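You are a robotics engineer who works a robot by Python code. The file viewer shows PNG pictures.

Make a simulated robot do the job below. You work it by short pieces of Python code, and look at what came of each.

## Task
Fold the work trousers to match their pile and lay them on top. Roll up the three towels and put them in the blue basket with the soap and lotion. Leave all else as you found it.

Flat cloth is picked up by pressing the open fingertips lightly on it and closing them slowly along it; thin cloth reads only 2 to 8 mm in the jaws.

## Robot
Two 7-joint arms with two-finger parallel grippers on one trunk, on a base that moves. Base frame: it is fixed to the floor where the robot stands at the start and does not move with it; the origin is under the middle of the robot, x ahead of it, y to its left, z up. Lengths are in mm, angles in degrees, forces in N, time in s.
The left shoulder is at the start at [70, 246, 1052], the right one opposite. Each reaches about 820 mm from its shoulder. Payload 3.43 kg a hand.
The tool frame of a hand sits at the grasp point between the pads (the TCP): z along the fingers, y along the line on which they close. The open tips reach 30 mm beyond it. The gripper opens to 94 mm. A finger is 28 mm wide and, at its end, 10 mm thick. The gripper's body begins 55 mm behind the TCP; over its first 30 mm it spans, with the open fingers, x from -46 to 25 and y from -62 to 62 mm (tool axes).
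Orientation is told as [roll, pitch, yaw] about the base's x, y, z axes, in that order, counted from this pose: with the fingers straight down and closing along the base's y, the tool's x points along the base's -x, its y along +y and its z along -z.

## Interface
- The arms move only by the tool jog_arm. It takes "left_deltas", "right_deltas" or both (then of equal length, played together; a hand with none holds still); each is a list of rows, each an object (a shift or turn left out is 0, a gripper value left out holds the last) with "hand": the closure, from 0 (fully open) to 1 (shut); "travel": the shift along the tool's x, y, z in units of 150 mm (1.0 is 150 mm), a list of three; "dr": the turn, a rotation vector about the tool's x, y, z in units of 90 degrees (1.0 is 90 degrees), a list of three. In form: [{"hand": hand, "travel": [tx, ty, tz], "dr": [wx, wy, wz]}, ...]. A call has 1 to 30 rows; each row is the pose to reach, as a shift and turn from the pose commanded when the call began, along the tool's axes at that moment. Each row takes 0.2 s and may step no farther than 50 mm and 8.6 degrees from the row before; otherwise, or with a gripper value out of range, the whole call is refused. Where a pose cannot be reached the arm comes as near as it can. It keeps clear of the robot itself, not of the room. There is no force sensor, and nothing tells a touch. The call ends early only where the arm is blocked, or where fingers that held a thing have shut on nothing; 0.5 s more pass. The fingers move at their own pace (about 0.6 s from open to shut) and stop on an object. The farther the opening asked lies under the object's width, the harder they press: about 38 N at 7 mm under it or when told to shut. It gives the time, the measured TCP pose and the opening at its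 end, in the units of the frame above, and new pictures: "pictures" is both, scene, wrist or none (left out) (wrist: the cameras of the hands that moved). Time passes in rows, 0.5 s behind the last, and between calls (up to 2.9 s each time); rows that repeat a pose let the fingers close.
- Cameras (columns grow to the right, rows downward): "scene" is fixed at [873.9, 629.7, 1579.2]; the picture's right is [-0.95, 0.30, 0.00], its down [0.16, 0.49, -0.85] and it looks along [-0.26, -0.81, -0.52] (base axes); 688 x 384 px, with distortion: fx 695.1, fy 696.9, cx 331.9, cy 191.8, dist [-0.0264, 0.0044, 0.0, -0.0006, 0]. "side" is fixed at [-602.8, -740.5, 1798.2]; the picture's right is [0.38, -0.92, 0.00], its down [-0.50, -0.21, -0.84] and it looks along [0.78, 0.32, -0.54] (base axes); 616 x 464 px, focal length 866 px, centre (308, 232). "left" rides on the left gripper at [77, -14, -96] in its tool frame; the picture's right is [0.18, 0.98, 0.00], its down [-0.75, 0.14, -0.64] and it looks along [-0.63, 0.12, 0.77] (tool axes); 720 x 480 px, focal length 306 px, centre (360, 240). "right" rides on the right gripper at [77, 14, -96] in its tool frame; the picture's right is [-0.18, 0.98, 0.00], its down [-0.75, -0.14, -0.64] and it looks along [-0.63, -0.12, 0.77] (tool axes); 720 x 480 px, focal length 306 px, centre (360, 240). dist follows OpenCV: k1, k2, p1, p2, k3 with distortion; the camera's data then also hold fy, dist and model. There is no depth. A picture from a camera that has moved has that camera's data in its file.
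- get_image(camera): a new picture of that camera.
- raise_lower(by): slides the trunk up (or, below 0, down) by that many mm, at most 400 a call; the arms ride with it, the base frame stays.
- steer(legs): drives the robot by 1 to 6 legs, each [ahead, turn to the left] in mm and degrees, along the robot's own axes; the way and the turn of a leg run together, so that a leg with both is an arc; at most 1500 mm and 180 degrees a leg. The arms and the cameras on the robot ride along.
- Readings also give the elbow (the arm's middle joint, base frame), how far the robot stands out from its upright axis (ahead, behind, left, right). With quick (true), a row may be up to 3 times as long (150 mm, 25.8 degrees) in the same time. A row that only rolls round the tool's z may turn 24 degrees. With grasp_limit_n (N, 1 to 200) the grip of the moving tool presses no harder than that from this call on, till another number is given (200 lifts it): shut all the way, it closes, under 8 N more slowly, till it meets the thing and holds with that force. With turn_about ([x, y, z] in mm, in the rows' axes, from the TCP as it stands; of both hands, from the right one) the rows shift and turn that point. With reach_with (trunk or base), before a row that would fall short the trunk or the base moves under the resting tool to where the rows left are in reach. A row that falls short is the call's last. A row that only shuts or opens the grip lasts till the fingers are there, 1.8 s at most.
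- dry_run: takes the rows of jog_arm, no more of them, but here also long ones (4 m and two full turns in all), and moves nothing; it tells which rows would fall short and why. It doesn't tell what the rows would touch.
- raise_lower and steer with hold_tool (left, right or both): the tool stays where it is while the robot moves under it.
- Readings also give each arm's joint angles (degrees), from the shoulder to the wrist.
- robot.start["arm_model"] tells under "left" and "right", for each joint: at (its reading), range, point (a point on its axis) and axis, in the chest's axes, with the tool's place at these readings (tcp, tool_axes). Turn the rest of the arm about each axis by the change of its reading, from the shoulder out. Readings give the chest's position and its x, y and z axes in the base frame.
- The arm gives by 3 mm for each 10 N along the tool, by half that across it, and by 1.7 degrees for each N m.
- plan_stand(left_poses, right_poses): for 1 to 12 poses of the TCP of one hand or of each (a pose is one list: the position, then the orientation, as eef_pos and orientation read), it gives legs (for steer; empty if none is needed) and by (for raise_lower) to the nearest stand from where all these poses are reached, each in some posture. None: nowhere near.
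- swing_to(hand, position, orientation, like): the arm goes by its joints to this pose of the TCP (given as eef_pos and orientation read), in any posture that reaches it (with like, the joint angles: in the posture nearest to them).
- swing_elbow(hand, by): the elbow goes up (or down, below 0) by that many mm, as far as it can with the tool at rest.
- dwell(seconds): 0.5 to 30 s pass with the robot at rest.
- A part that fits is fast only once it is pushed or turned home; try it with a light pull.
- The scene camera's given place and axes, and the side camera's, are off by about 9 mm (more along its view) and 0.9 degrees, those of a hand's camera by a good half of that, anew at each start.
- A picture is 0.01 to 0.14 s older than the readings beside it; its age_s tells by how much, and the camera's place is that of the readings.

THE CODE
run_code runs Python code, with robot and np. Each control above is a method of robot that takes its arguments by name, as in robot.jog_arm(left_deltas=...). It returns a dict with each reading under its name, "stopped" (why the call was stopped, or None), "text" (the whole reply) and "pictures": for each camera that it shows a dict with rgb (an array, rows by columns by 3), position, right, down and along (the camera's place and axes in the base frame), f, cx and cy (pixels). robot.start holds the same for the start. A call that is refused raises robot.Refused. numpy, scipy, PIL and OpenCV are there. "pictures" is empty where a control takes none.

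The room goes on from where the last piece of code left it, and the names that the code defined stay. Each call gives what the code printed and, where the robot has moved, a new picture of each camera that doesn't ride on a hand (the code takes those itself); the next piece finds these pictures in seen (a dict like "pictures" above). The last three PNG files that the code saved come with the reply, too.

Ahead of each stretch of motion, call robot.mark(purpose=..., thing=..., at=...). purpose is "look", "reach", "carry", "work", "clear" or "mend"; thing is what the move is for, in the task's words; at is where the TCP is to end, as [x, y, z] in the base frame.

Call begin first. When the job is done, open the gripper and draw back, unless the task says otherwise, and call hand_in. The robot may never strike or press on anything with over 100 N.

Request:
begin()

```text
The code runs in /workdir/runs/start0.
clock: 0.0
left_eef_pos: [514.7, -13.4, 1017.2]
left_orientation: [0.0, -0.1, 0.0]
left_finger_gap: 94.1
left_joint angles: [143.0, -5.8, 39.9, 73.1, 6.5, -89.2, 67.8]
left_elbow: [261.0, 198.0, 1267.0]
right_eef_pos: [304.6, -371.4, 1040.8]
right_orientation: [0.2, -0.1, 0.0]
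right_finger_gap: 94.1
right_joint angles: [78.4, 98.0, 136.7, 130.0, 0.4, -153.4, 103.2]
right_elbow: [54.0, -536.0, 1078.0]
trunk travel left (down, up): [-632.0, 208.0]
robot x, y, heading: [0.3, -2.8, 0.0]
stands out: [570.0, 270.0, 310.0, 610.0]
chest position: [0.1, -0.2, 1052.4]
chest axes: [[1.0, 0.0, -0.0001], [0.0, 1.0, 0.0002], [0.0001, -0.0002, 1.0]]
at 0 s; pictures: scene, side
```

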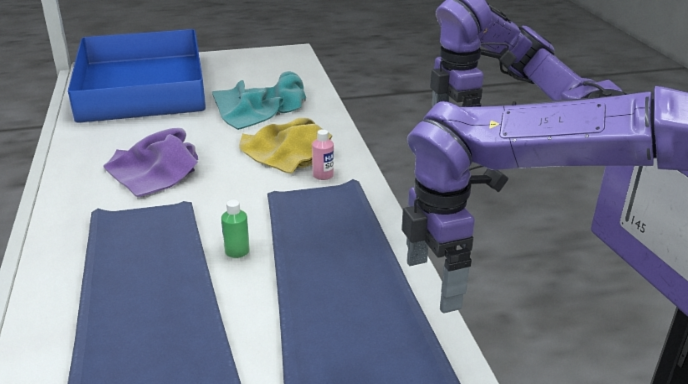

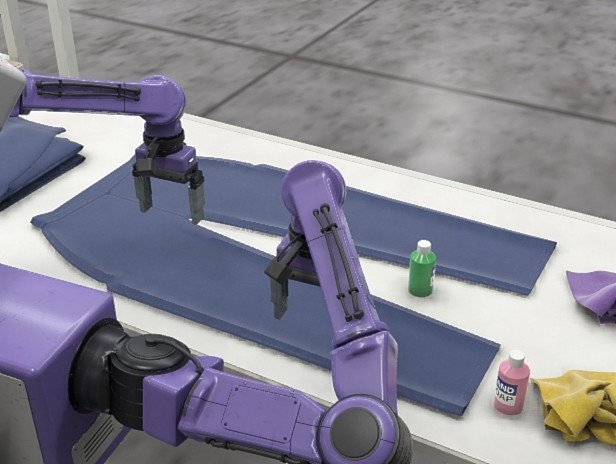

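```python
import numpy as np, cv2
from PIL import Image
print(robot.start.keys())
for k,v in robot.start.items():
    if k not in('pictures','text'): print(k,v)
P={}
for c in ['scene','side','left','right']:
    r=robot.get_image(camera=c)
    p=r['pictures'][c]; P[c]=p
    print(c,{k:v for k,v in p.items() if k!='rgb'})
def save(p,name,s=2):
    im=Image.fromarray(p['rgb']); im=im.resize((int(im.width*s),int(im.height*s)),Image.LANCZOS); im.save(name)
save(P['left'],'l.png');save(P['right'],'r.png');save(P['side'],'side.png');save(P['scene'],'scene.png')
```

```text
dict_keys(['stopped', 'text', 'clock', 'left_eef_pos', 'left_orientation', 'left_finger_gap', 'left_joint angles', 'left_elbow', 'right_eef_pos', 'right_orientation', 'right_finger_gap', 'right_joint angles', 'right_elbow', 'trunk travel left (down, up)', 'robot x, y, heading', 'stands out', 'chest position', 'chest axes', 'pictures', 'arm_model'])
stopped None
clock 0.0
left_eef_pos [514.7, -13.4, 1017.2]
left_orientation [0.0, -0.1, 0.0]
left_finger_gap 94.1
left_joint angles [143.0, -5.8, 39.9, 73.1, 6.5, -89.2, 67.8]
left_elbow [261.0, 198.0, 1267.0]
right_eef_pos [304.6, -371.4, 1040.8]
right_orientation [0.2, -0.1, 0.0]
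right_finger_gap 94.1
right_joint angles [78.4, 98.0, 136.7, 130.0, 0.4, -153.4, 103.2]
right_elbow [54.0, -536.0, 1078.0]
trunk travel left (down, up) [-632.0, 208.0]
robot x, y, heading [0.3, -2.8, 0.0]
stands out [570.0, 270.0, 310.0, 610.0]
chest position [0.1, -0.2, 1052.4]
chest axes [[1.0, 0.0, -0.0001], [0.0, 1.0, 0.0002], [0.0001, -0.0002, 1.0]]
arm_model {'left': {'at': [142.96, -5.76, 39.95, 73.07, 6.51, -89.22, 67.78], 'range': [[-66.0, 170.0], [-23.0, 147.0], [-147.0, 147.0], [2.0, 144.0], [-164.0, 164.0], [-164.0, 164.0], [-172.0, 172.0]], 'point': [[69.9, 177.3, 0.0], [69.9, 246.5, 0.0], [121.9, 237.8, 69.0], [260.4, 198.5, 214.8], [349.8, 132.6, 214.0], [514.2, -13.0, 154.9], [514.3, -13.0, 99.9]], 'axis': [[0.0, -1.0, 0.0002], [-0.7982, 0.0001, 0.6023], [-0.5993, 0.1002, -0.7942], [0.5589, 0.7627, -0.3255], [-0.7228, 0.6404, 0.2596], [-0.8025, -0.327, 0.4991], [-0.0012, -0.0003, 1.0]], 'slides': [False, False, False, False, False, False, False], 'tcp': [514.5, -13.0, -35.1], 'tool_axes': [[-1.0, 0.0007, -0.0012], [0.0007, 1.0, 0.0003], [0.0012, 0.0003, -1.0]]}, 'right': {'at': [78.42, 98.04, 136.68, 130.03, 0.4, -153.39, 103.18], 'range': [[-66.0, 170.0], [-23.0, 147.0], [-147.0, 147.0], [2.0, 144.0], [-164.0, 164.0], [-164.0, 164.0], [-172.0, 172.0]], 'point': [[69.9, -176.9, 0.1], [69.9, -246.1, 0.1], [58.0, -332.1, 2.6], [54.3, -535.6, 25.4], [142.6, -499.6, 82.3], [303.9, -371.5, 178.6], [304.1, -371.4, 123.6]], 'axis': [[0.0, -1.0, 0.0002], [-0.2006, -0.0002, -0.9797], [-0.1371, -0.9902, 0.0283], [-0.5681, 0.102, 0.8166], [0.7095, 0.5634, 0.4233], [0.8443, 0.1985, -0.4978], [0.0022, 0.0025, -1.0]], 'slides': [False, False, False, False, False, False, False], 'tcp': [304.4, -371.0, -11.4], 'tool_axes': [[-1.0, 0.0002, -0.0022], [0.0002, 1.0, 0.0025],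 [0.0022, 0.0025, -1.0]]}}
scene {'position': array([ 873.9,  629.7, 1579.2]), 'right': array([-0.9529,  0.3034,  0.    ]), 'down': array([ 0.1574,  0.4942, -0.855 ]), 'along': array([-0.2594, -0.8147, -0.5187]), 'f': 695.1, 'cx': 331.9, 'cy': 191.8, 'fy': 696.9, 'dist': array([-0.0264,  0.0044,  0.    , -0.0006,  0.    ]), 'model': 'radial', 'age_s': 0.024}
side {'position': array([-602.8, -740.5, 1798.2]), 'right': array([ 0.3824, -0.924 ,  0.    ]), 'down': array([-0.4997, -0.2068, -0.8411]), 'along': array([ 0.7772,  0.3217, -0.5409]), 'f': 865.8, 'cx': 308.0, 'cy': 232.0, 'age_s': 0.054}
left {'position': array([ 438.1,  -27.5, 1112.7]), 'right': array([-1.835e-01,  9.830e-01, -5.000e-04]), 'down': array([0.7533, 0.1409, 0.6424]), 'along': array([ 0.6315,  0.1176, -0.7664]), 'f': 306.3, 'cx': 360.0, 'cy': 240.0, 'age_s': 0.029}
right {'position': array([ 228.7, -356.7, 1137.5]), 'right': array([0.1841, 0.9829, 0.0022]), 'down': array([ 0.7527, -0.1424,  0.6428]), 'along': array([ 0.6322, -0.1167, -0.7661]), 'f': 306.3, 'cx': 360.0, 'cy': 240.0, 'age_s': 0.054}
at 0 s; pictures: r.png, side.png, scene.png
```

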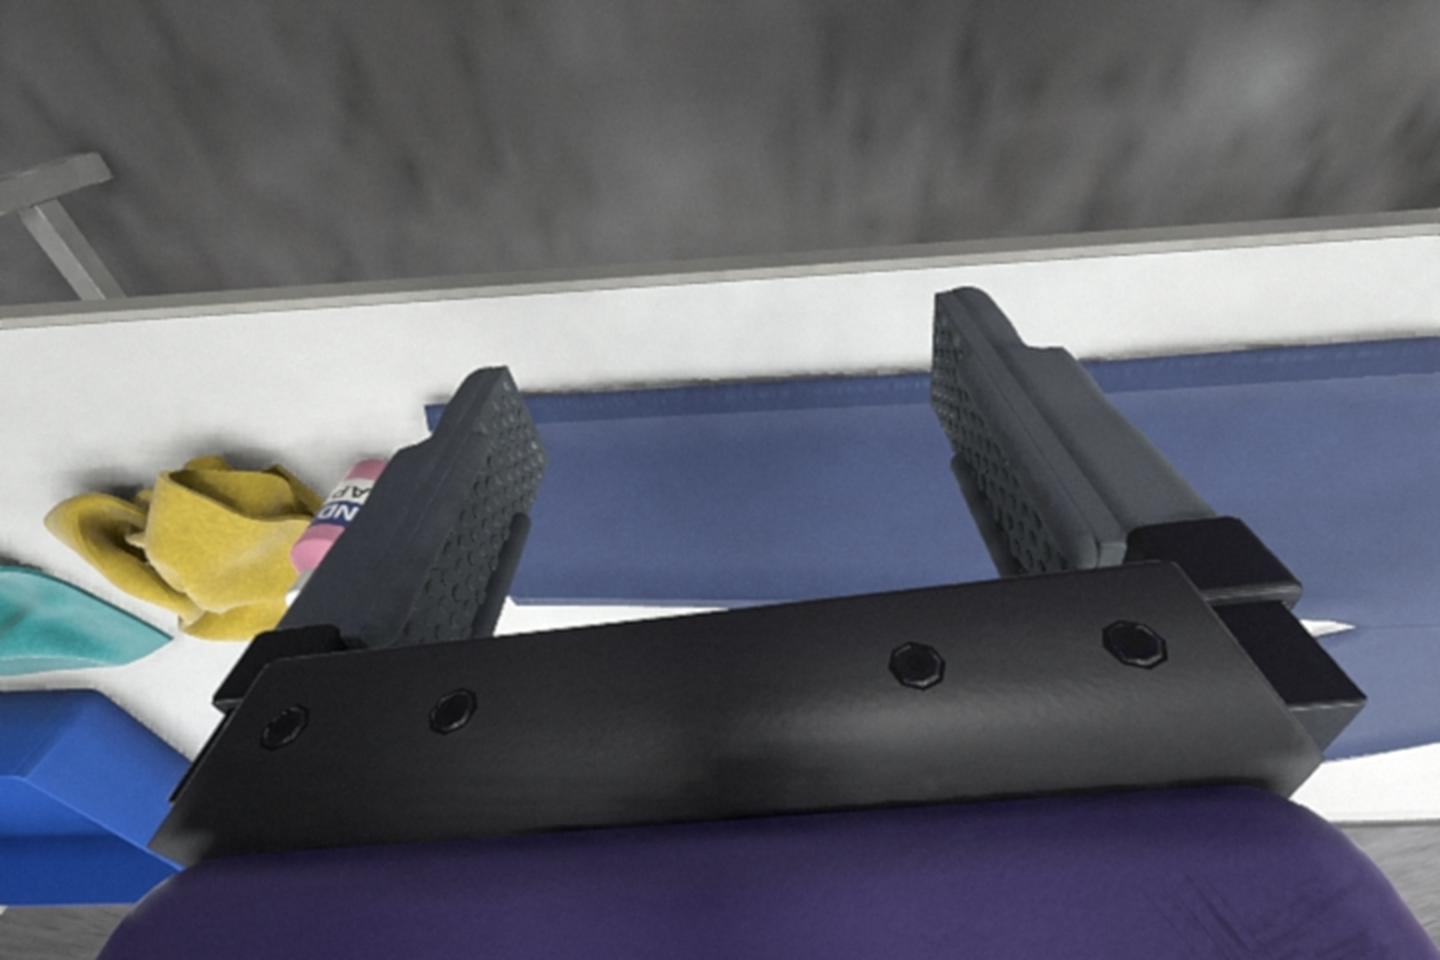

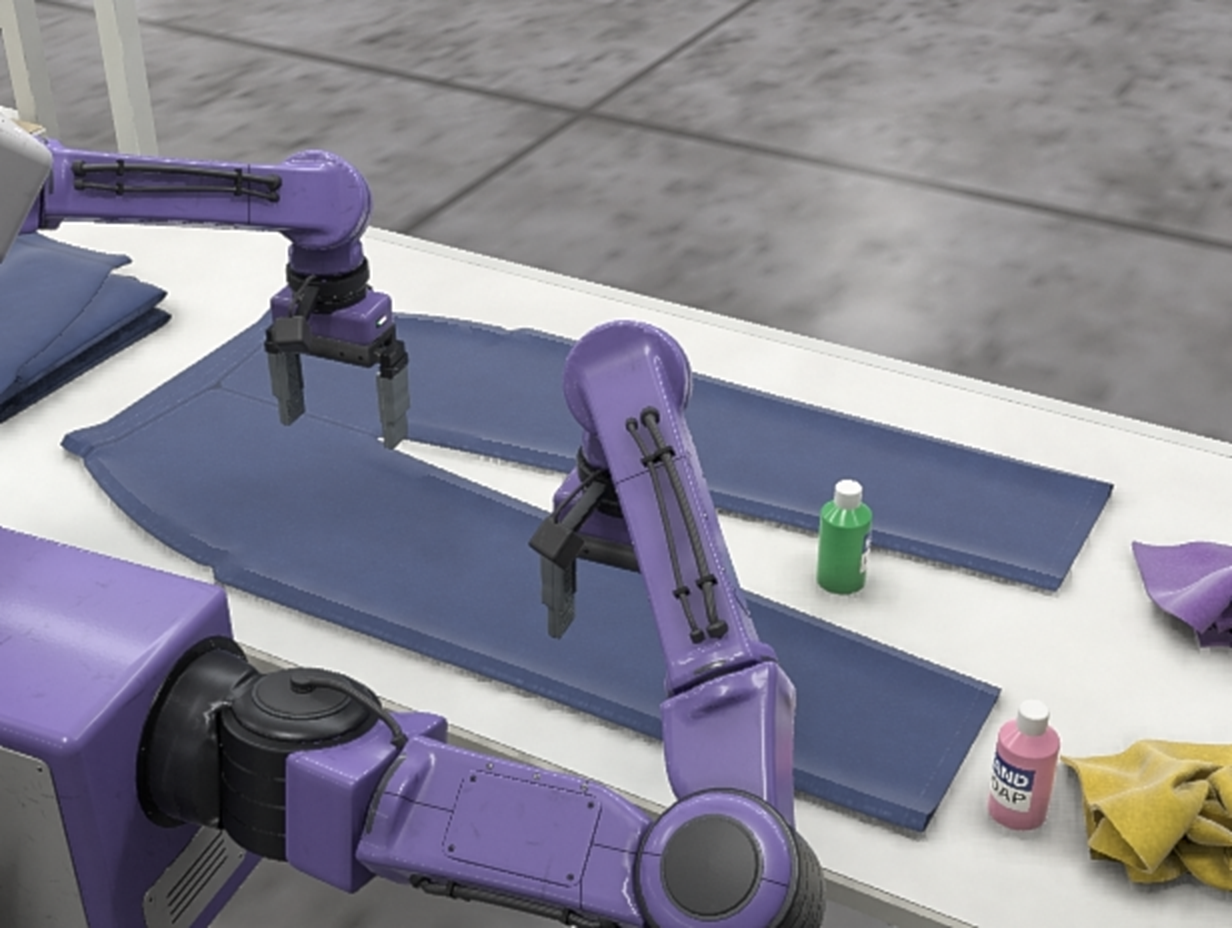

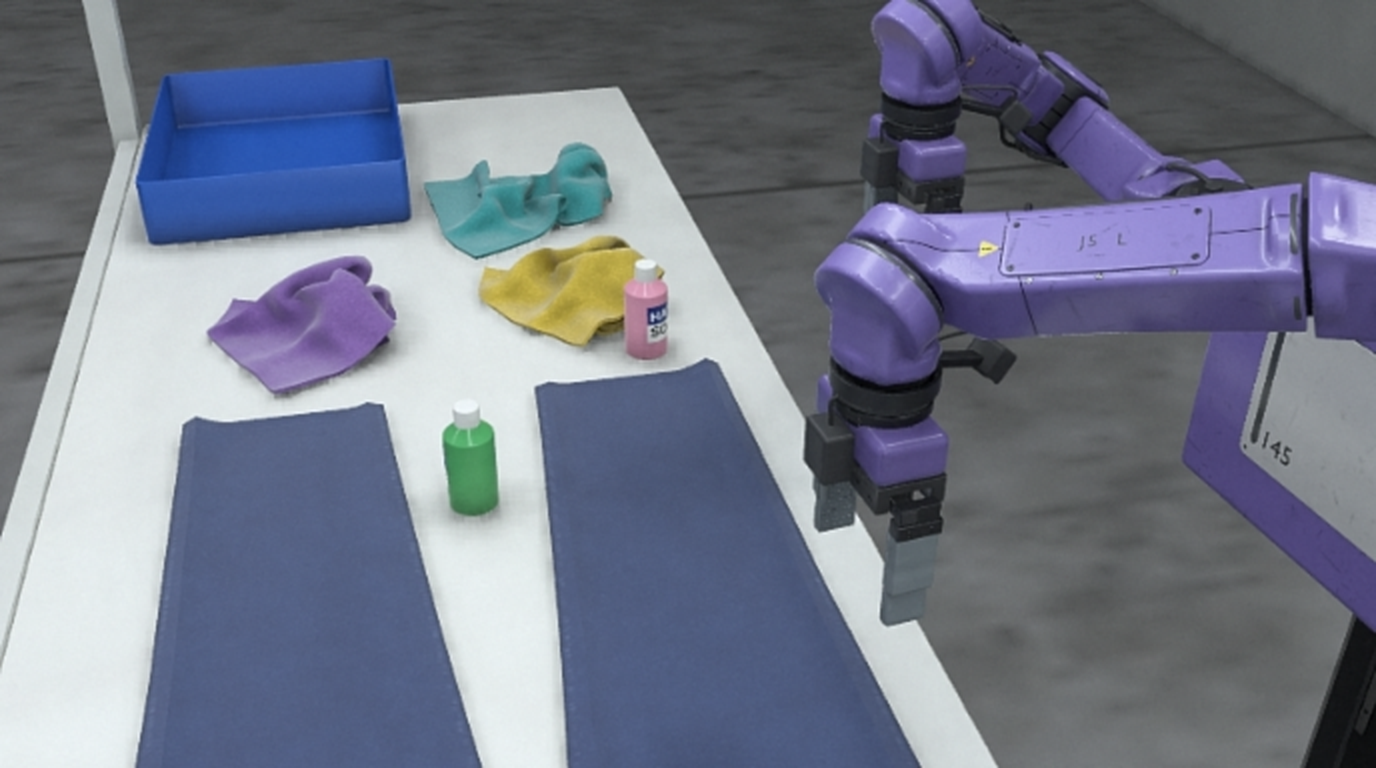

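View /workdir/runs/start0/l.png

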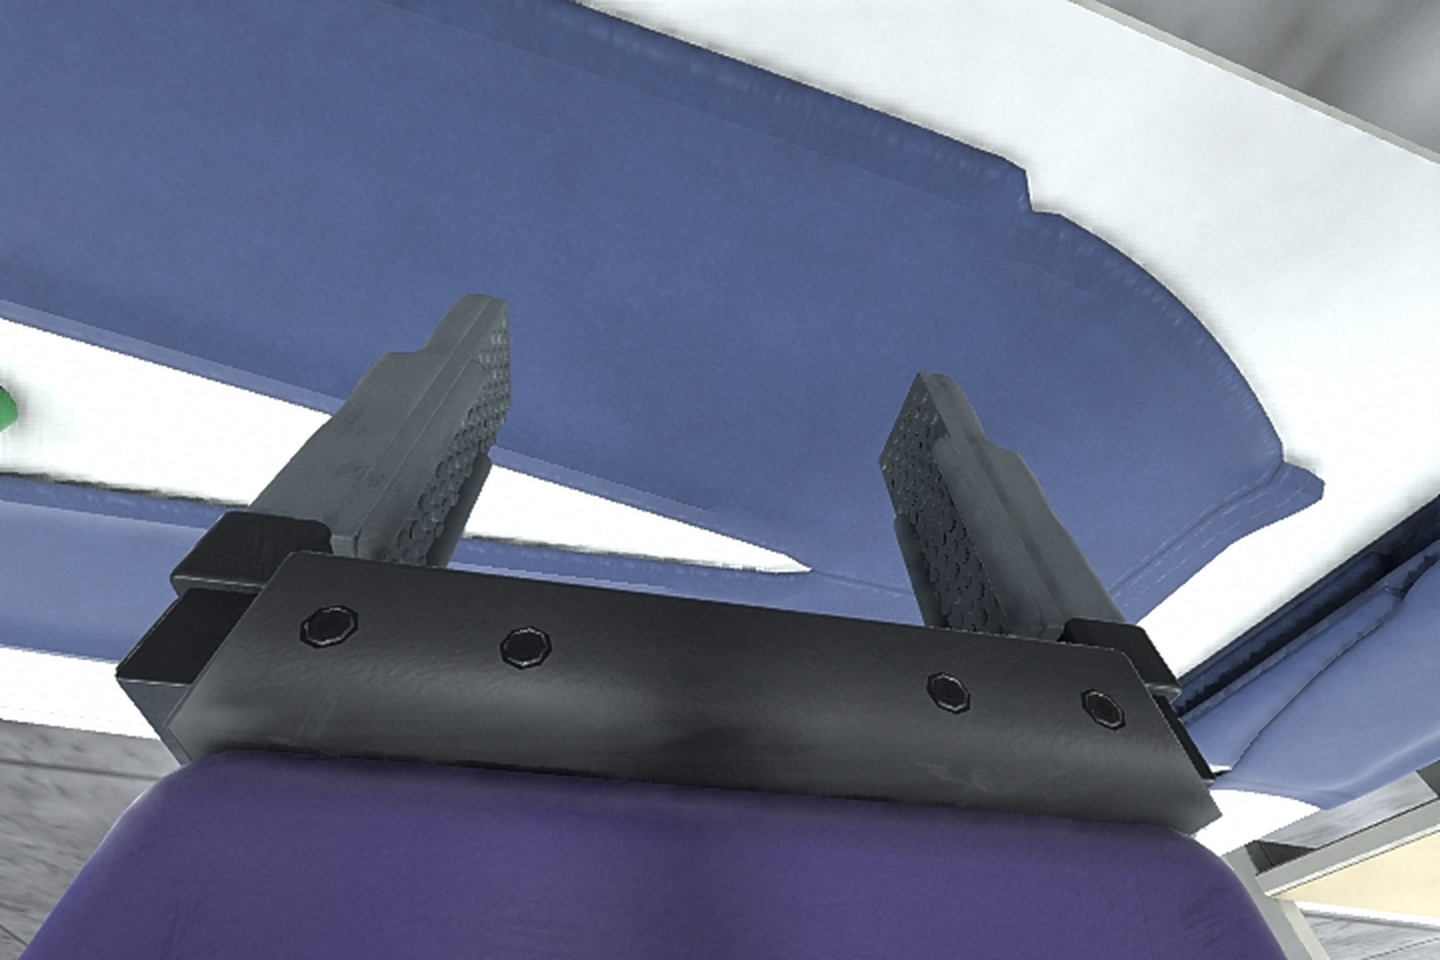

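```python
def ray(p,u,v):
    fy=p.get('fy',p['f'])
    x=(u-p['cx'])/p['f']; y=(v-p['cy'])/fy
    if 'dist' in p and p['dist'] is not None:
        K=np.array([[p['f'],0,p['cx']],[0,fy,p['cy']],[0,0,1]])
        x,y=cv2.undistortPoints(np.array([[[u,v]]],float),K,np.array(p['dist'],float))[0,0]
    d=x*np.array(p['right'])+y*np.array(p['down'])+np.array(p['along'])
    return np.array(p['position'],float),d/np.linalg.norm(d)
def onz(p,u,v,z):
    o,d=ray(p,u,v); return o+d*(z-o[2])/d[2]
def tri(*obs):
    A=np.zeros((3,3));b=np.zeros(3);R=[]
    for p,u,v in obs:
        o,d=ray(p,u,v);M=np.eye(3)-np.outer(d,d);A+=M;b+=M@o;R.append((o,M))
    X=np.linalg.solve(A,b)
    return X.round(1),[round(float(np.linalg.norm(M@(X-o))),1) for o,M in R]
def proj(p,X):
    X=np.asarray(X,float);d=X-np.array(p['position'])
    z=d@np.array(p['along']);x=d@np.array(p['right'])/z;y=d@np.array(p['down'])/z
    if 'dist' in p and p['dist'] is not None:
        k1,k2,p1,p2,k3=p['dist'];r2=x*x+y*y;k=1+k1*r2+k2*r2*r2+k3*r2**3
        x,y=x*k+2*p1*x*y+p2*(r2+2*x*x),y*k+p1*(r2+2*y*y)+2*p2*x*y
    u=p['cx']+p['f']*x;v=p['cy']+p.get('fy',p['f'])*y
    u=np.where(z>0,u,-1e4)
    return u,v
def ortho(p,z,xr=(200,1200),yr=(-1400,1100),s=0.6,grid=100):
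    # picture: up = +x, left = +y
    W=int((yr[1]-yr[0])*s);H=int((xr[1]-xr[0])*s)
    yy=yr[1]-(np.arange(W)+.5)/s;xx=xr[1]-(np.arange(H)+.5)/s
    Y,X=np.meshgrid(yy,xx)
    u,v=proj(p,np.stack([X,Y,np.full_like(X,z)],-1))
    im=cv2.remap(p['rgb'],(u-.5).astype(np.float32),(v-.5).astype(np.float32),cv2.INTER_CUBIC)
    im=np.ascontiguousarray(im)
    if grid:
        ov=im.copy()
        for x in range(int(np.ceil(xr[0]/grid))*grid,int(xr[1])+1,grid):
            r=int((xr[1]-x)*s);cv2.line(ov,(0,r),(W,r),(255,60,60),1);cv2.putText(im,str(x),(2,r-2),0,0.4,(255,0,0),1);cv2.putText(ov,str(x),(2,r-2),0,0.4,(255,0,0),1)
        for y in range(int(np.ceil(yr[0]/grid))*grid,int(yr[1])+1,grid):
            c=int((yr[1]-y)*s);cv2.line(ov,(c,0),(c,H),(255,60,60),1);cv2.putText(im,str(y),(c+2,12),0,0.4,(255,0,0),1);cv2.putText(ov,str(y),(c+2,12),0,0.4,(255,0,0),1)
        im=cv2.addWeighted(im,.65,ov,.35,0)
    return im
S,C,L,R_=P['side'],P['scene'],P['left'],P['right']
h=lambda p,u,v:(p,u/2,v/2)
print('cuff near',tri(h(S,926,830),h(C,714,361),h(R_,426,405)),tri(h(S,926,830),h(C,714,361)))
print('cuff near in',tri(h(S,1000,691),h(C,537,387),h(R_,510,598)),tri(h(S,1000,691),h(C,537,387)))
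print('far in',tri(h(S,1058,590),h(C,383,405)))
print('far out',tri(h(S,1113,485),h(C,185,421)))
print('green',tri(h(S,848,485),h(C,466,405)))
print('pink',tri(h(S,1033,707),h(C,646,264)))
print('crotch',tri(h(L,810,570),h(R_,1354,627)),tri(h(L,810,570),h(R_,1354,627),h(S,372,438)))
print('waist',tri(h(L,1324,490),h(S,62,442)))
print('notch',tri(h(L,1030,208),h(S,213,568)))
```

```text
cuff near (array([ 417. , -588.8,  808.5]), [3.4, 14.5, 12.4]) (array([ 421.6, -590.2,  813. ]), [8.4, 8.4])
cuff near in (array([ 612.8, -609.7,  803.6]), [6.1, 9.7, 9.1]) (array([ 616.8, -606.7,  807.9]), [6.1, 6.1])
far in (array([ 779.5, -625.1,  808.3]), [2.5, 2.5])
far out (array([ 976.3, -645.2,  813.8]), [3.3, 3.3])
green (array([ 720.9, -428. ,  914.5]), [3.2, 3.2])
pink (array([ 481.7, -649.1,  911.6]), [6.8, 6.8])
crotch (array([752. ,  96. , 818.7]), [0.8, 0.8]) (array([751. ,  97.8, 819.5]), [1.8, 2.6, 4.1])
waist (array([623.4, 408.5, 812.6]), [2.3, 2.3])
notch (array([496.3, 133.1, 810.5]), [1.7, 1.7])
at 0 s; pictures: none, as the robot has not moved
```

```python
a=ortho(S,808);b=ortho(C,808)
Image.fromarray(np.vstack([a,b])).save('o1.png')
a=ortho(L,808);b=ortho(R_,808)
Image.fromarray(np.vstack([a,b])).save('o2.png')
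```

```text
at 0 s; pictures: o1.png, o2.png
```

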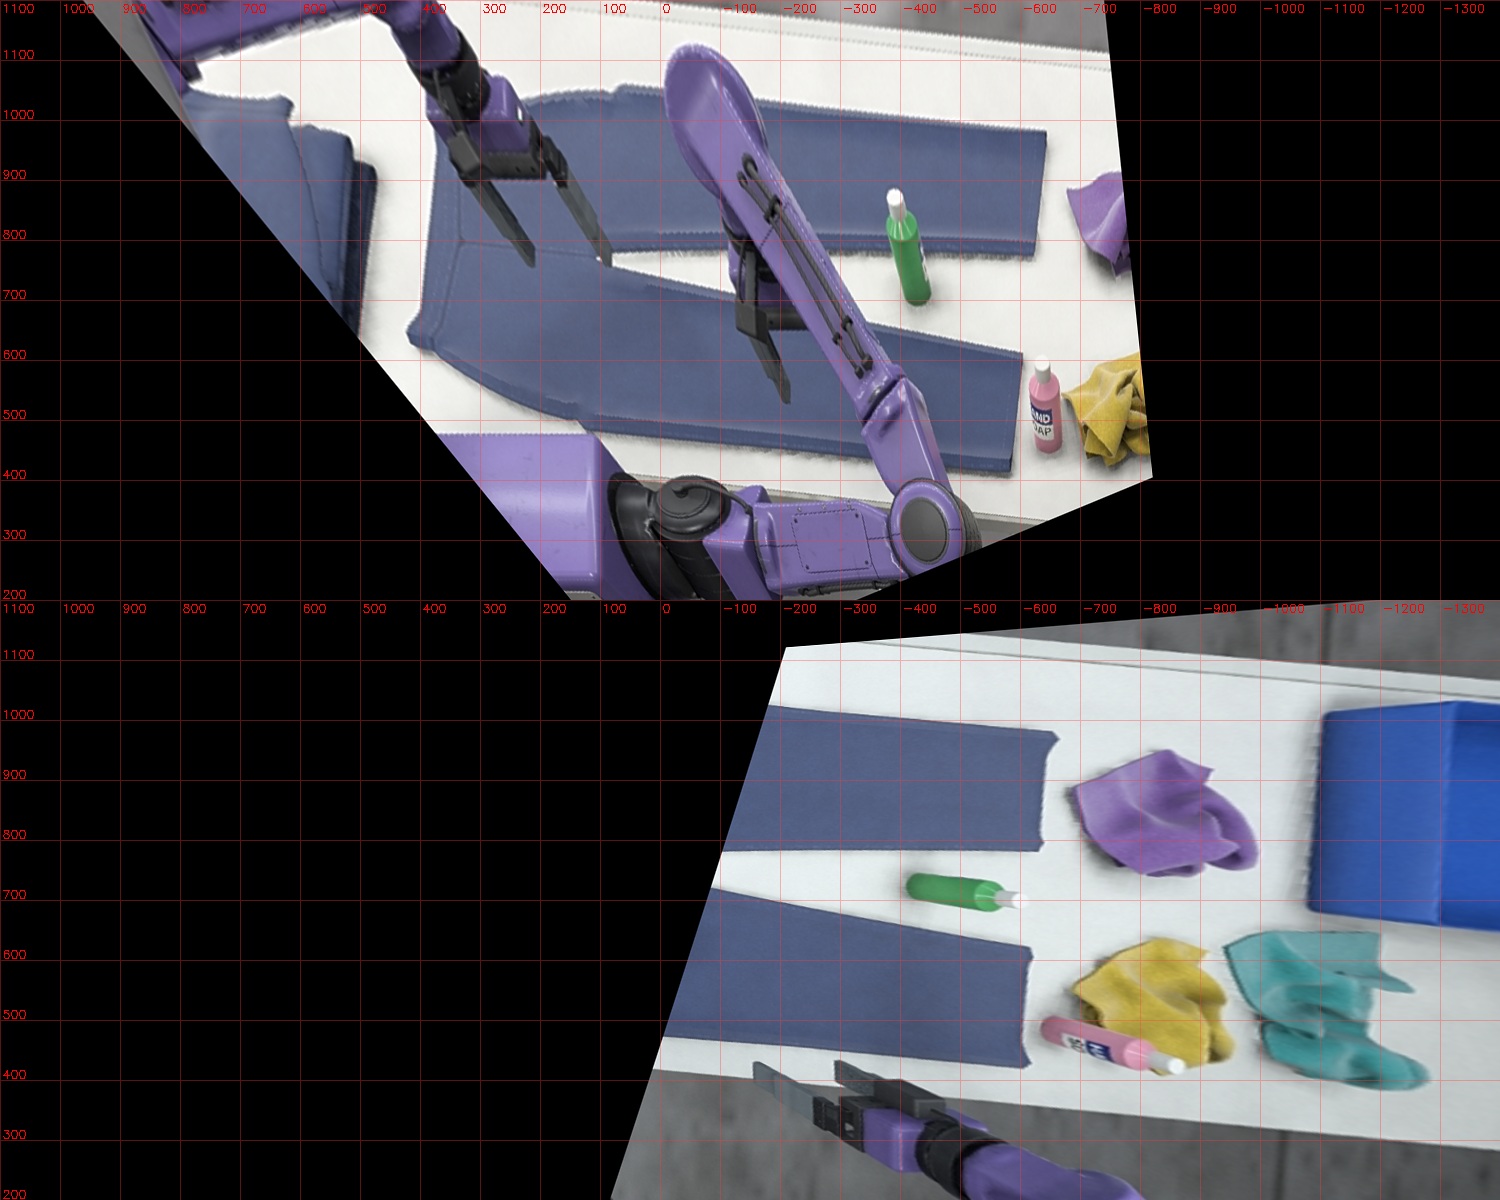

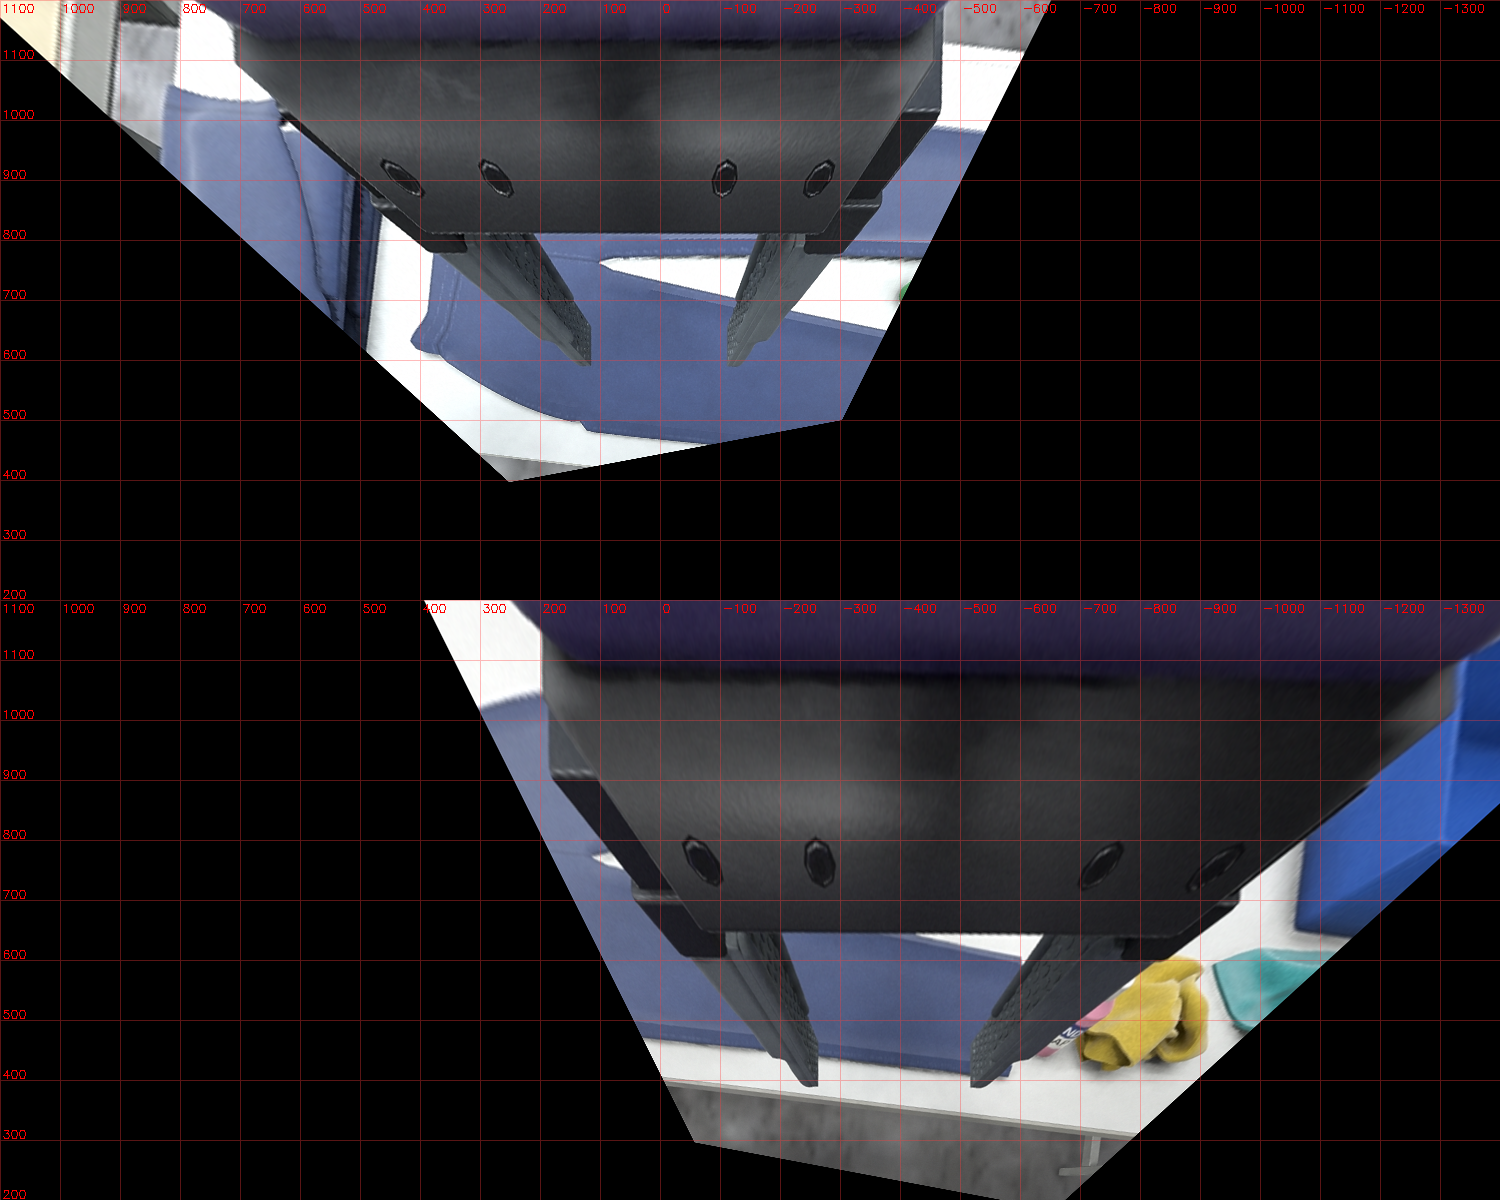

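```python
def crop(p,box,s,name,gam=1.0):
    a=p['rgb'] if isinstance(p,dict) else p
    a=(255*(a/255.)**gam).astype(np.uint8)
    im=Image.fromarray(a).crop(box);im=im.resize((int(im.width*s),int(im.height*s)),Image.BICUBIC);im.save(name)
crop(S,(0,40,160,260),6,'c1.png',0.7)
crop(L,(540,200,720,480),5,'c2.png',0.8)
```

```text
at 0 s; pictures: c1.png, c2.png
```

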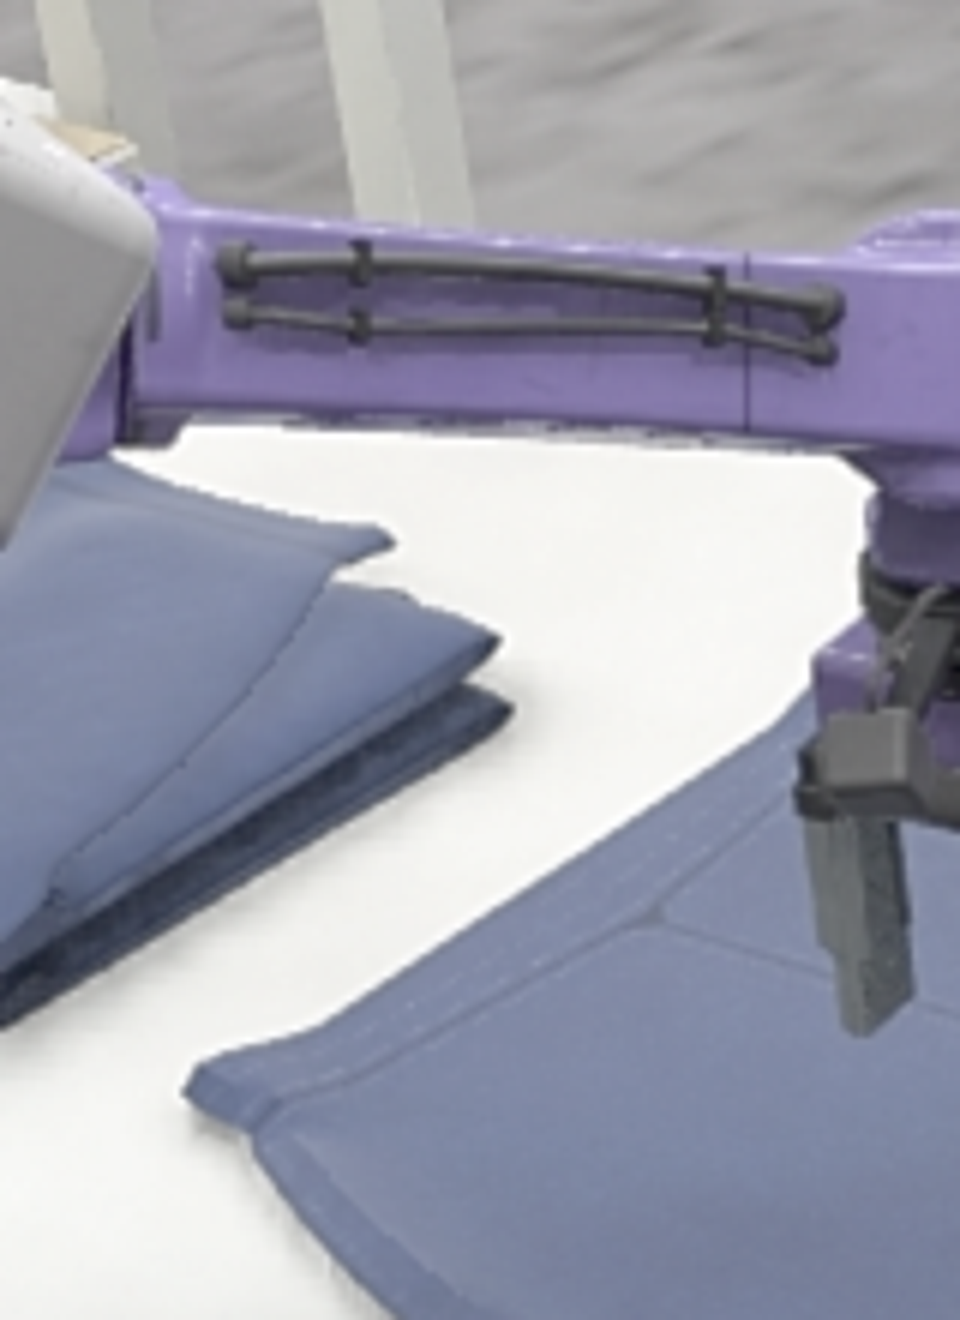

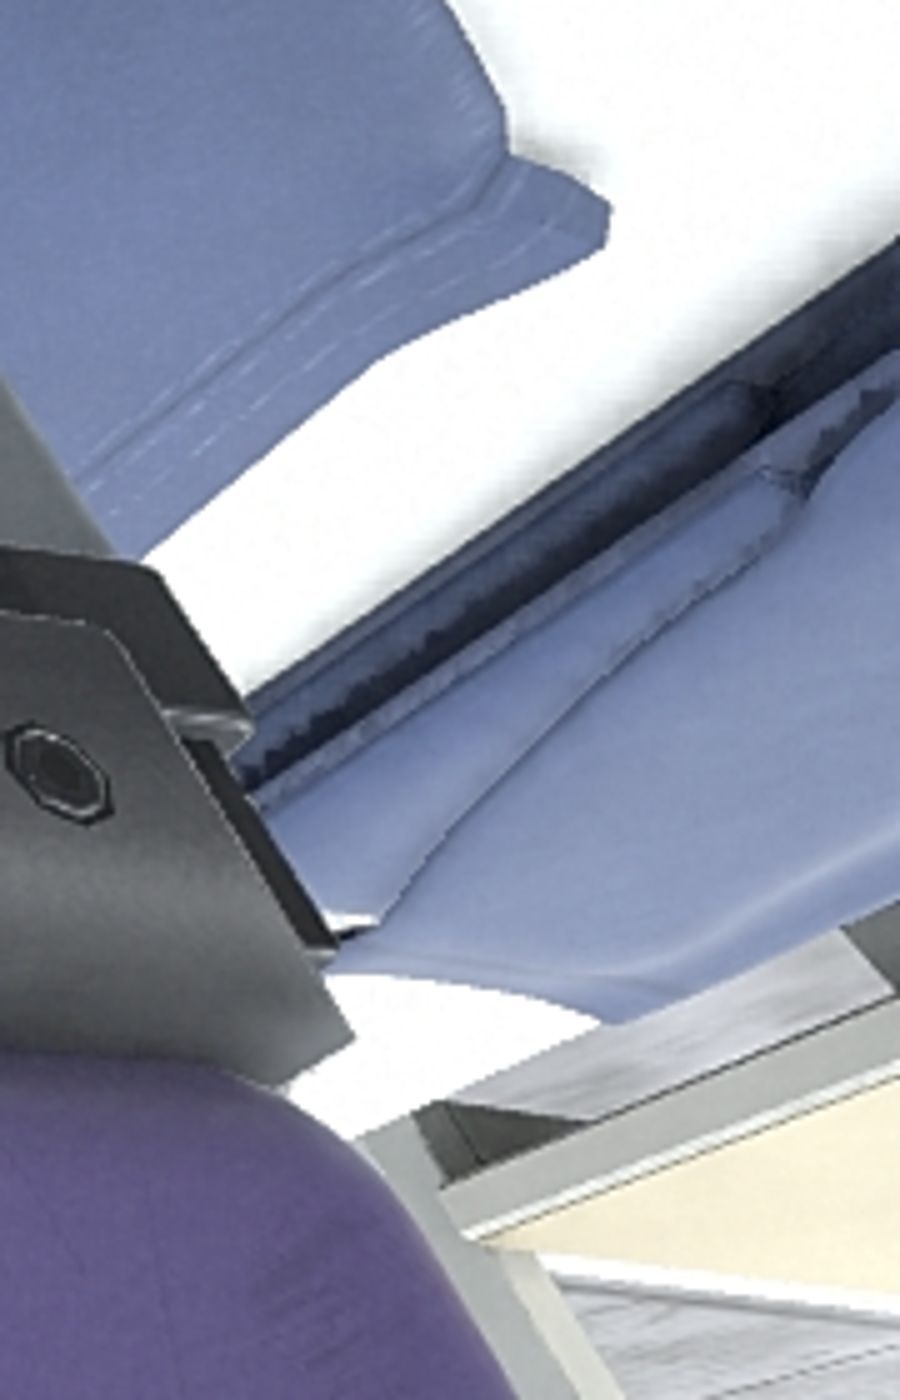

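```python
import os
print(os.cpu_count())
def ony(p,u,v,y):
    o,d=ray(p,u,v); return (o+d*(y-o[1])/d[1]).round(0)
for uv in [(1184,460),(1376,628),(1212,335),(1355,615),(1304,768),(1243,445)]:
    print(uv,[ony(C,uv[0]/2,uv[1]/2,y) for y in (0,60,120,150)])
for uv in [(226,588),(100,752),(112,928),(290,862),(210,928),(0,528)]:
    print(uv,[ony(S,uv[0]/2,uv[1]/2,y) for y in (0,-60,-120,-150)])
crop(S,(0,250,220,464),5,'c1.png',0.7)
crop(C,(500,60,688,384),4,'c2.png',0.7)
crop(R_,(0,40,200,200),5,'c3.png',0.8)
print(robot.plan_stand(right_poses=[[1000,-500,830,0,0,0]])['text'])
print(robot.plan_stand(left_poses=[[1040,100,830,0,0,0]],right_poses=[[1000,-500,830,0,0,0]])['text'])
```

```text
2
(1184, 460) [array([ 305.,    0., 1050.]), array([ 359.,   60., 1101.]), array([ 413.,  120., 1151.]), array([ 440.,  150., 1176.])]
(1376, 628) [array([ 75.,   0., 840.]), array([151.,  60., 910.]), array([227., 120., 981.]), array([ 265.,  150., 1016.])]
(1212, 335) [array([ 306.,    0., 1147.]), array([ 360.,   60., 1188.]), array([ 414.,  120., 1229.]), array([ 441.,  150., 1250.])]
(1355, 615) [array([102.,   0., 861.]), array([176.,  60., 929.]), array([249., 120., 998.]), array([ 286.,  150., 1032.])]
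(1304, 768) [array([101.,   0., 691.]), array([175.,  60., 776.]), array([249., 120., 861.]), array([285., 150., 903.])]
(1243, 445) [array([ 258.,    0., 1053.]), array([ 316.,   60., 1103.]), array([ 375.,  120., 1153.]), array([ 404.,  150., 1178.])]
(226, 588) [array([339.,   0., 934.]), array([ 263.,  -60., 1004.]), array([ 187., -120., 1074.]), array([ 149., -150., 1109.])]
(100, 752) [array([161.,   0., 902.]), array([ 99., -60., 975.]), array([  37., -120., 1047.]), array([   6., -150., 1084.])]
(112, 928) [array([133.,   0., 738.]), array([ 74., -60., 824.]), array([  14., -120.,  910.]), array([ -16., -150.,  953.])]
(290, 862) [array([373.,   0., 585.]), array([294., -60., 683.]), array([ 215., -120.,  782.]), array([ 175., -150.,  831.])]
(210, 928) [array([246.,   0., 623.]), array([177., -60., 718.]), array([ 109., -120.,  814.]), array([  74., -150.,  861.])]
(0, 528) [array([ 115.,    0., 1139.]), array([  56.,  -60., 1193.]), array([  -2., -120., 1246.]), array([ -31., -150., 1273.])]
legs: [[0.0, -21.8], [403.9, 0.0], [0.0, 36.8]]
by: 0.0
legs: None
by: None
at 0 s; pictures: scene, side, c1.png, c2.png, c3.png
```

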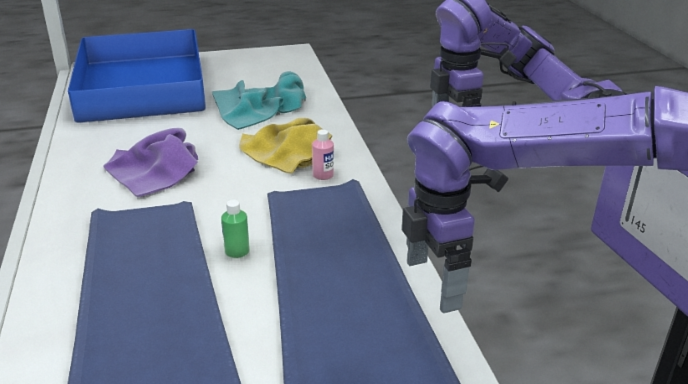

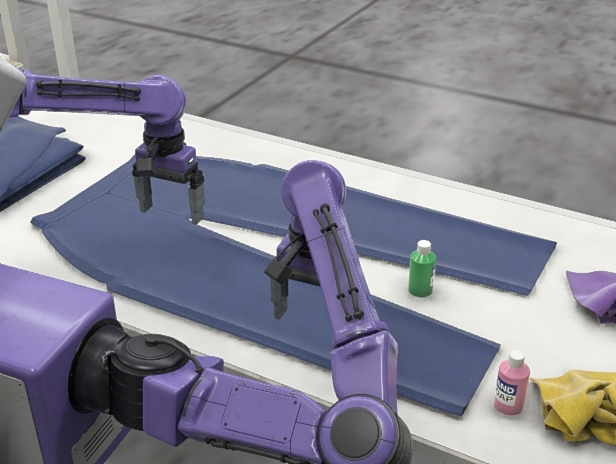

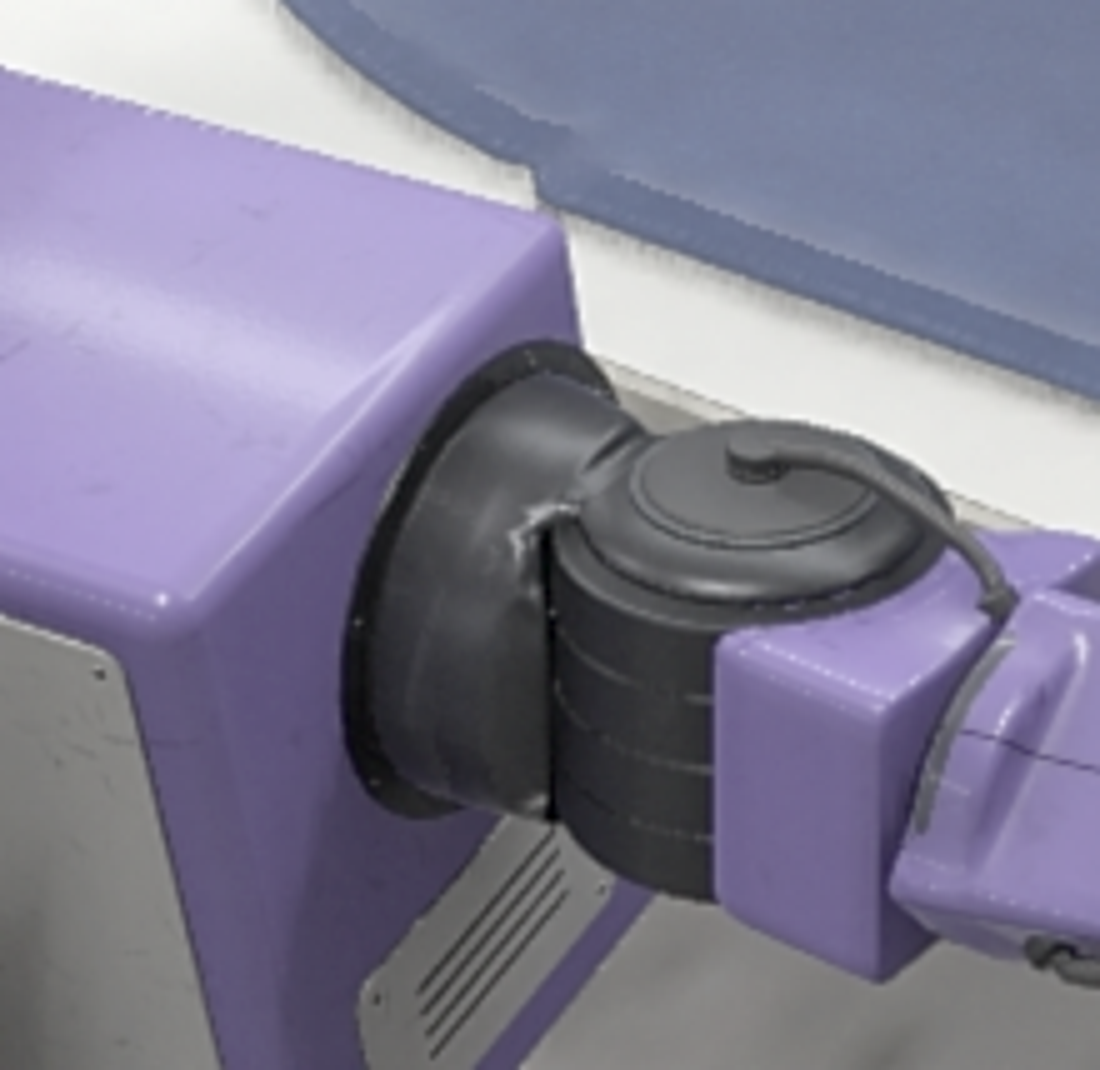

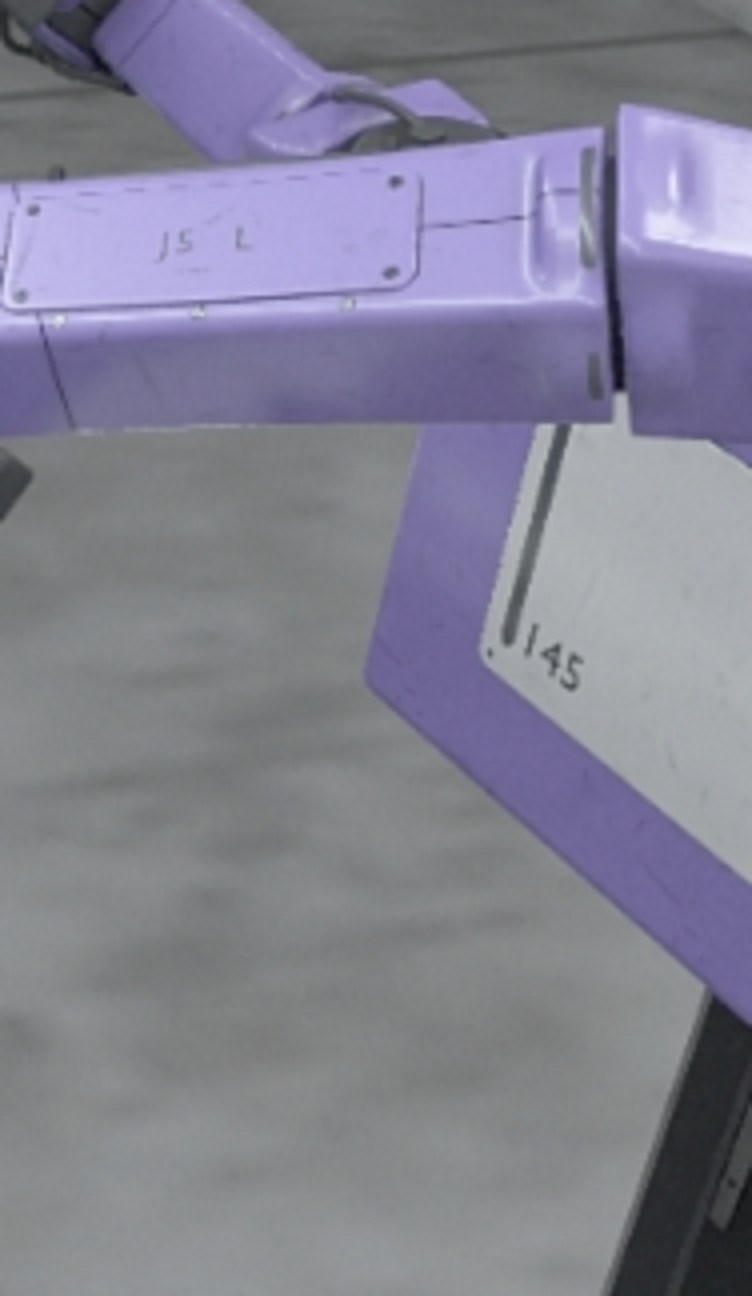

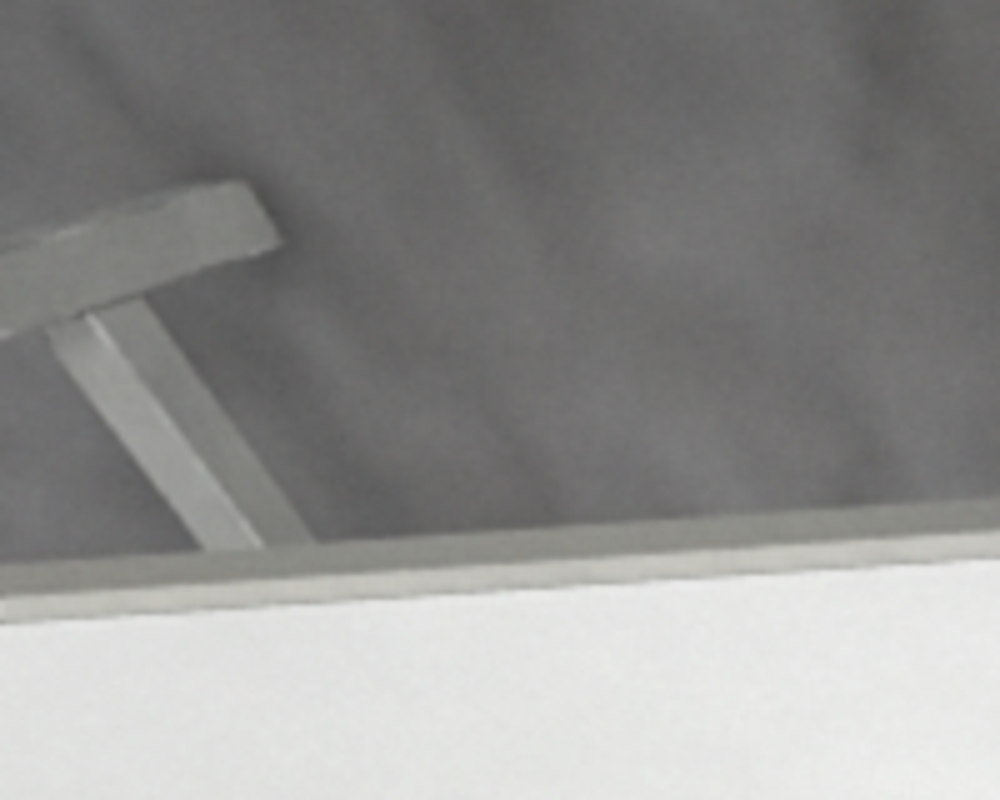

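```python
lib = r'''
import numpy as np, cv2, pickle, time
from PIL import Image
from scipy.spatial.transform import Rotation as Rot, Slerp
TH=np.radians(-6.0)
RT=np.array([[np.cos(TH),-np.sin(TH),0],[np.sin(TH),np.cos(TH),0],[0,0,1]])
def W(p): return np.asarray(p,float)@RT.T      # table frame -> base frame
def T(p): return np.asarray(p,float)@RT        # base frame -> table frame
R0=np.diag([-1.,1,-1])
def o2R(o): return Rot.from_euler('xyz',o,degrees=True).as_matrix()@R0
def R2o(R): return Rot.from_matrix(R@R0).as_euler('xyz',degrees=True)
def rx(a): return Rot.from_euler('x',a,degrees=True).as_matrix()
def ry(a): return Rot.from_euler('y',a,degrees=True).as_matrix()
def rz(a): return Rot.from_euler('z',a,degrees=True).as_matrix()
def orthoT(p,z,ar=(350,1200),br=(-1400,900),s=0.6,grid=100,gam=1.0):
    Wd=int((br[1]-br[0])*s);H=int((ar[1]-ar[0])*s)
    bb=br[1]-(np.arange(Wd)+.5)/s;aa=ar[1]-(np.arange(H)+.5)/s
    B,A=np.meshgrid(bb,aa)
    u,v=proj(p,W(np.stack([A,B,np.full_like(A,z)],-1)))
    im=cv2.remap(p['rgb'],(u-.5).astype(np.float32),(v-.5).astype(np.float32),cv2.INTER_CUBIC)
    im=np.ascontiguousarray((255*(im/255.)**gam).astype(np.uint8))
    if grid:
        ov=im.copy()
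        for x in range(int(np.ceil(ar[0]/grid))*grid,int(ar[1])+1,grid):
            r=int((ar[1]-x)*s);cv2.line(ov,(0,r),(Wd,r),(255,60,60),1)
            for q in (im,ov): cv2.putText(q,str(x),(2,r-2),0,0.4,(255,0,0),1)
        for y in range(int(np.ceil(br[0]/grid))*grid,int(br[1])+1,grid):
            c=int((br[1]-y)*s);cv2.line(ov,(c,0),(c,H),(255,60,60),1)
            for q in (im,ov): cv2.putText(q,str(y),(c+2,12),0,0.4,(255,0,0),1)
        im=cv2.addWeighted(im,.7,ov,.3,0)
    return im
'''
exec(lib)
P0=dict(P)
a=orthoT(S,808);b=orthoT(C,808)
Image.fromarray(np.vstack([a,b])).save('o1.png')
crop(S,(380,220,616,464),5,'c1.png')
crop(C,(60,20,360,270),5,'c2.png')
print('pile waist corner',tri((S,65.3,130.3),(L,605.6,394.4)))
print('pile notch',tri((S,8.7,190),(L,700.6,298)))
```

```text
pile waist corner (array([955.6, 555.2, 850. ]), [2.4, 2.4])
pile notch (array([689.3, 516.9, 830.6]), [1.7, 1.7])
at 0 s; pictures: o1.png, c1.png, c2.png
```

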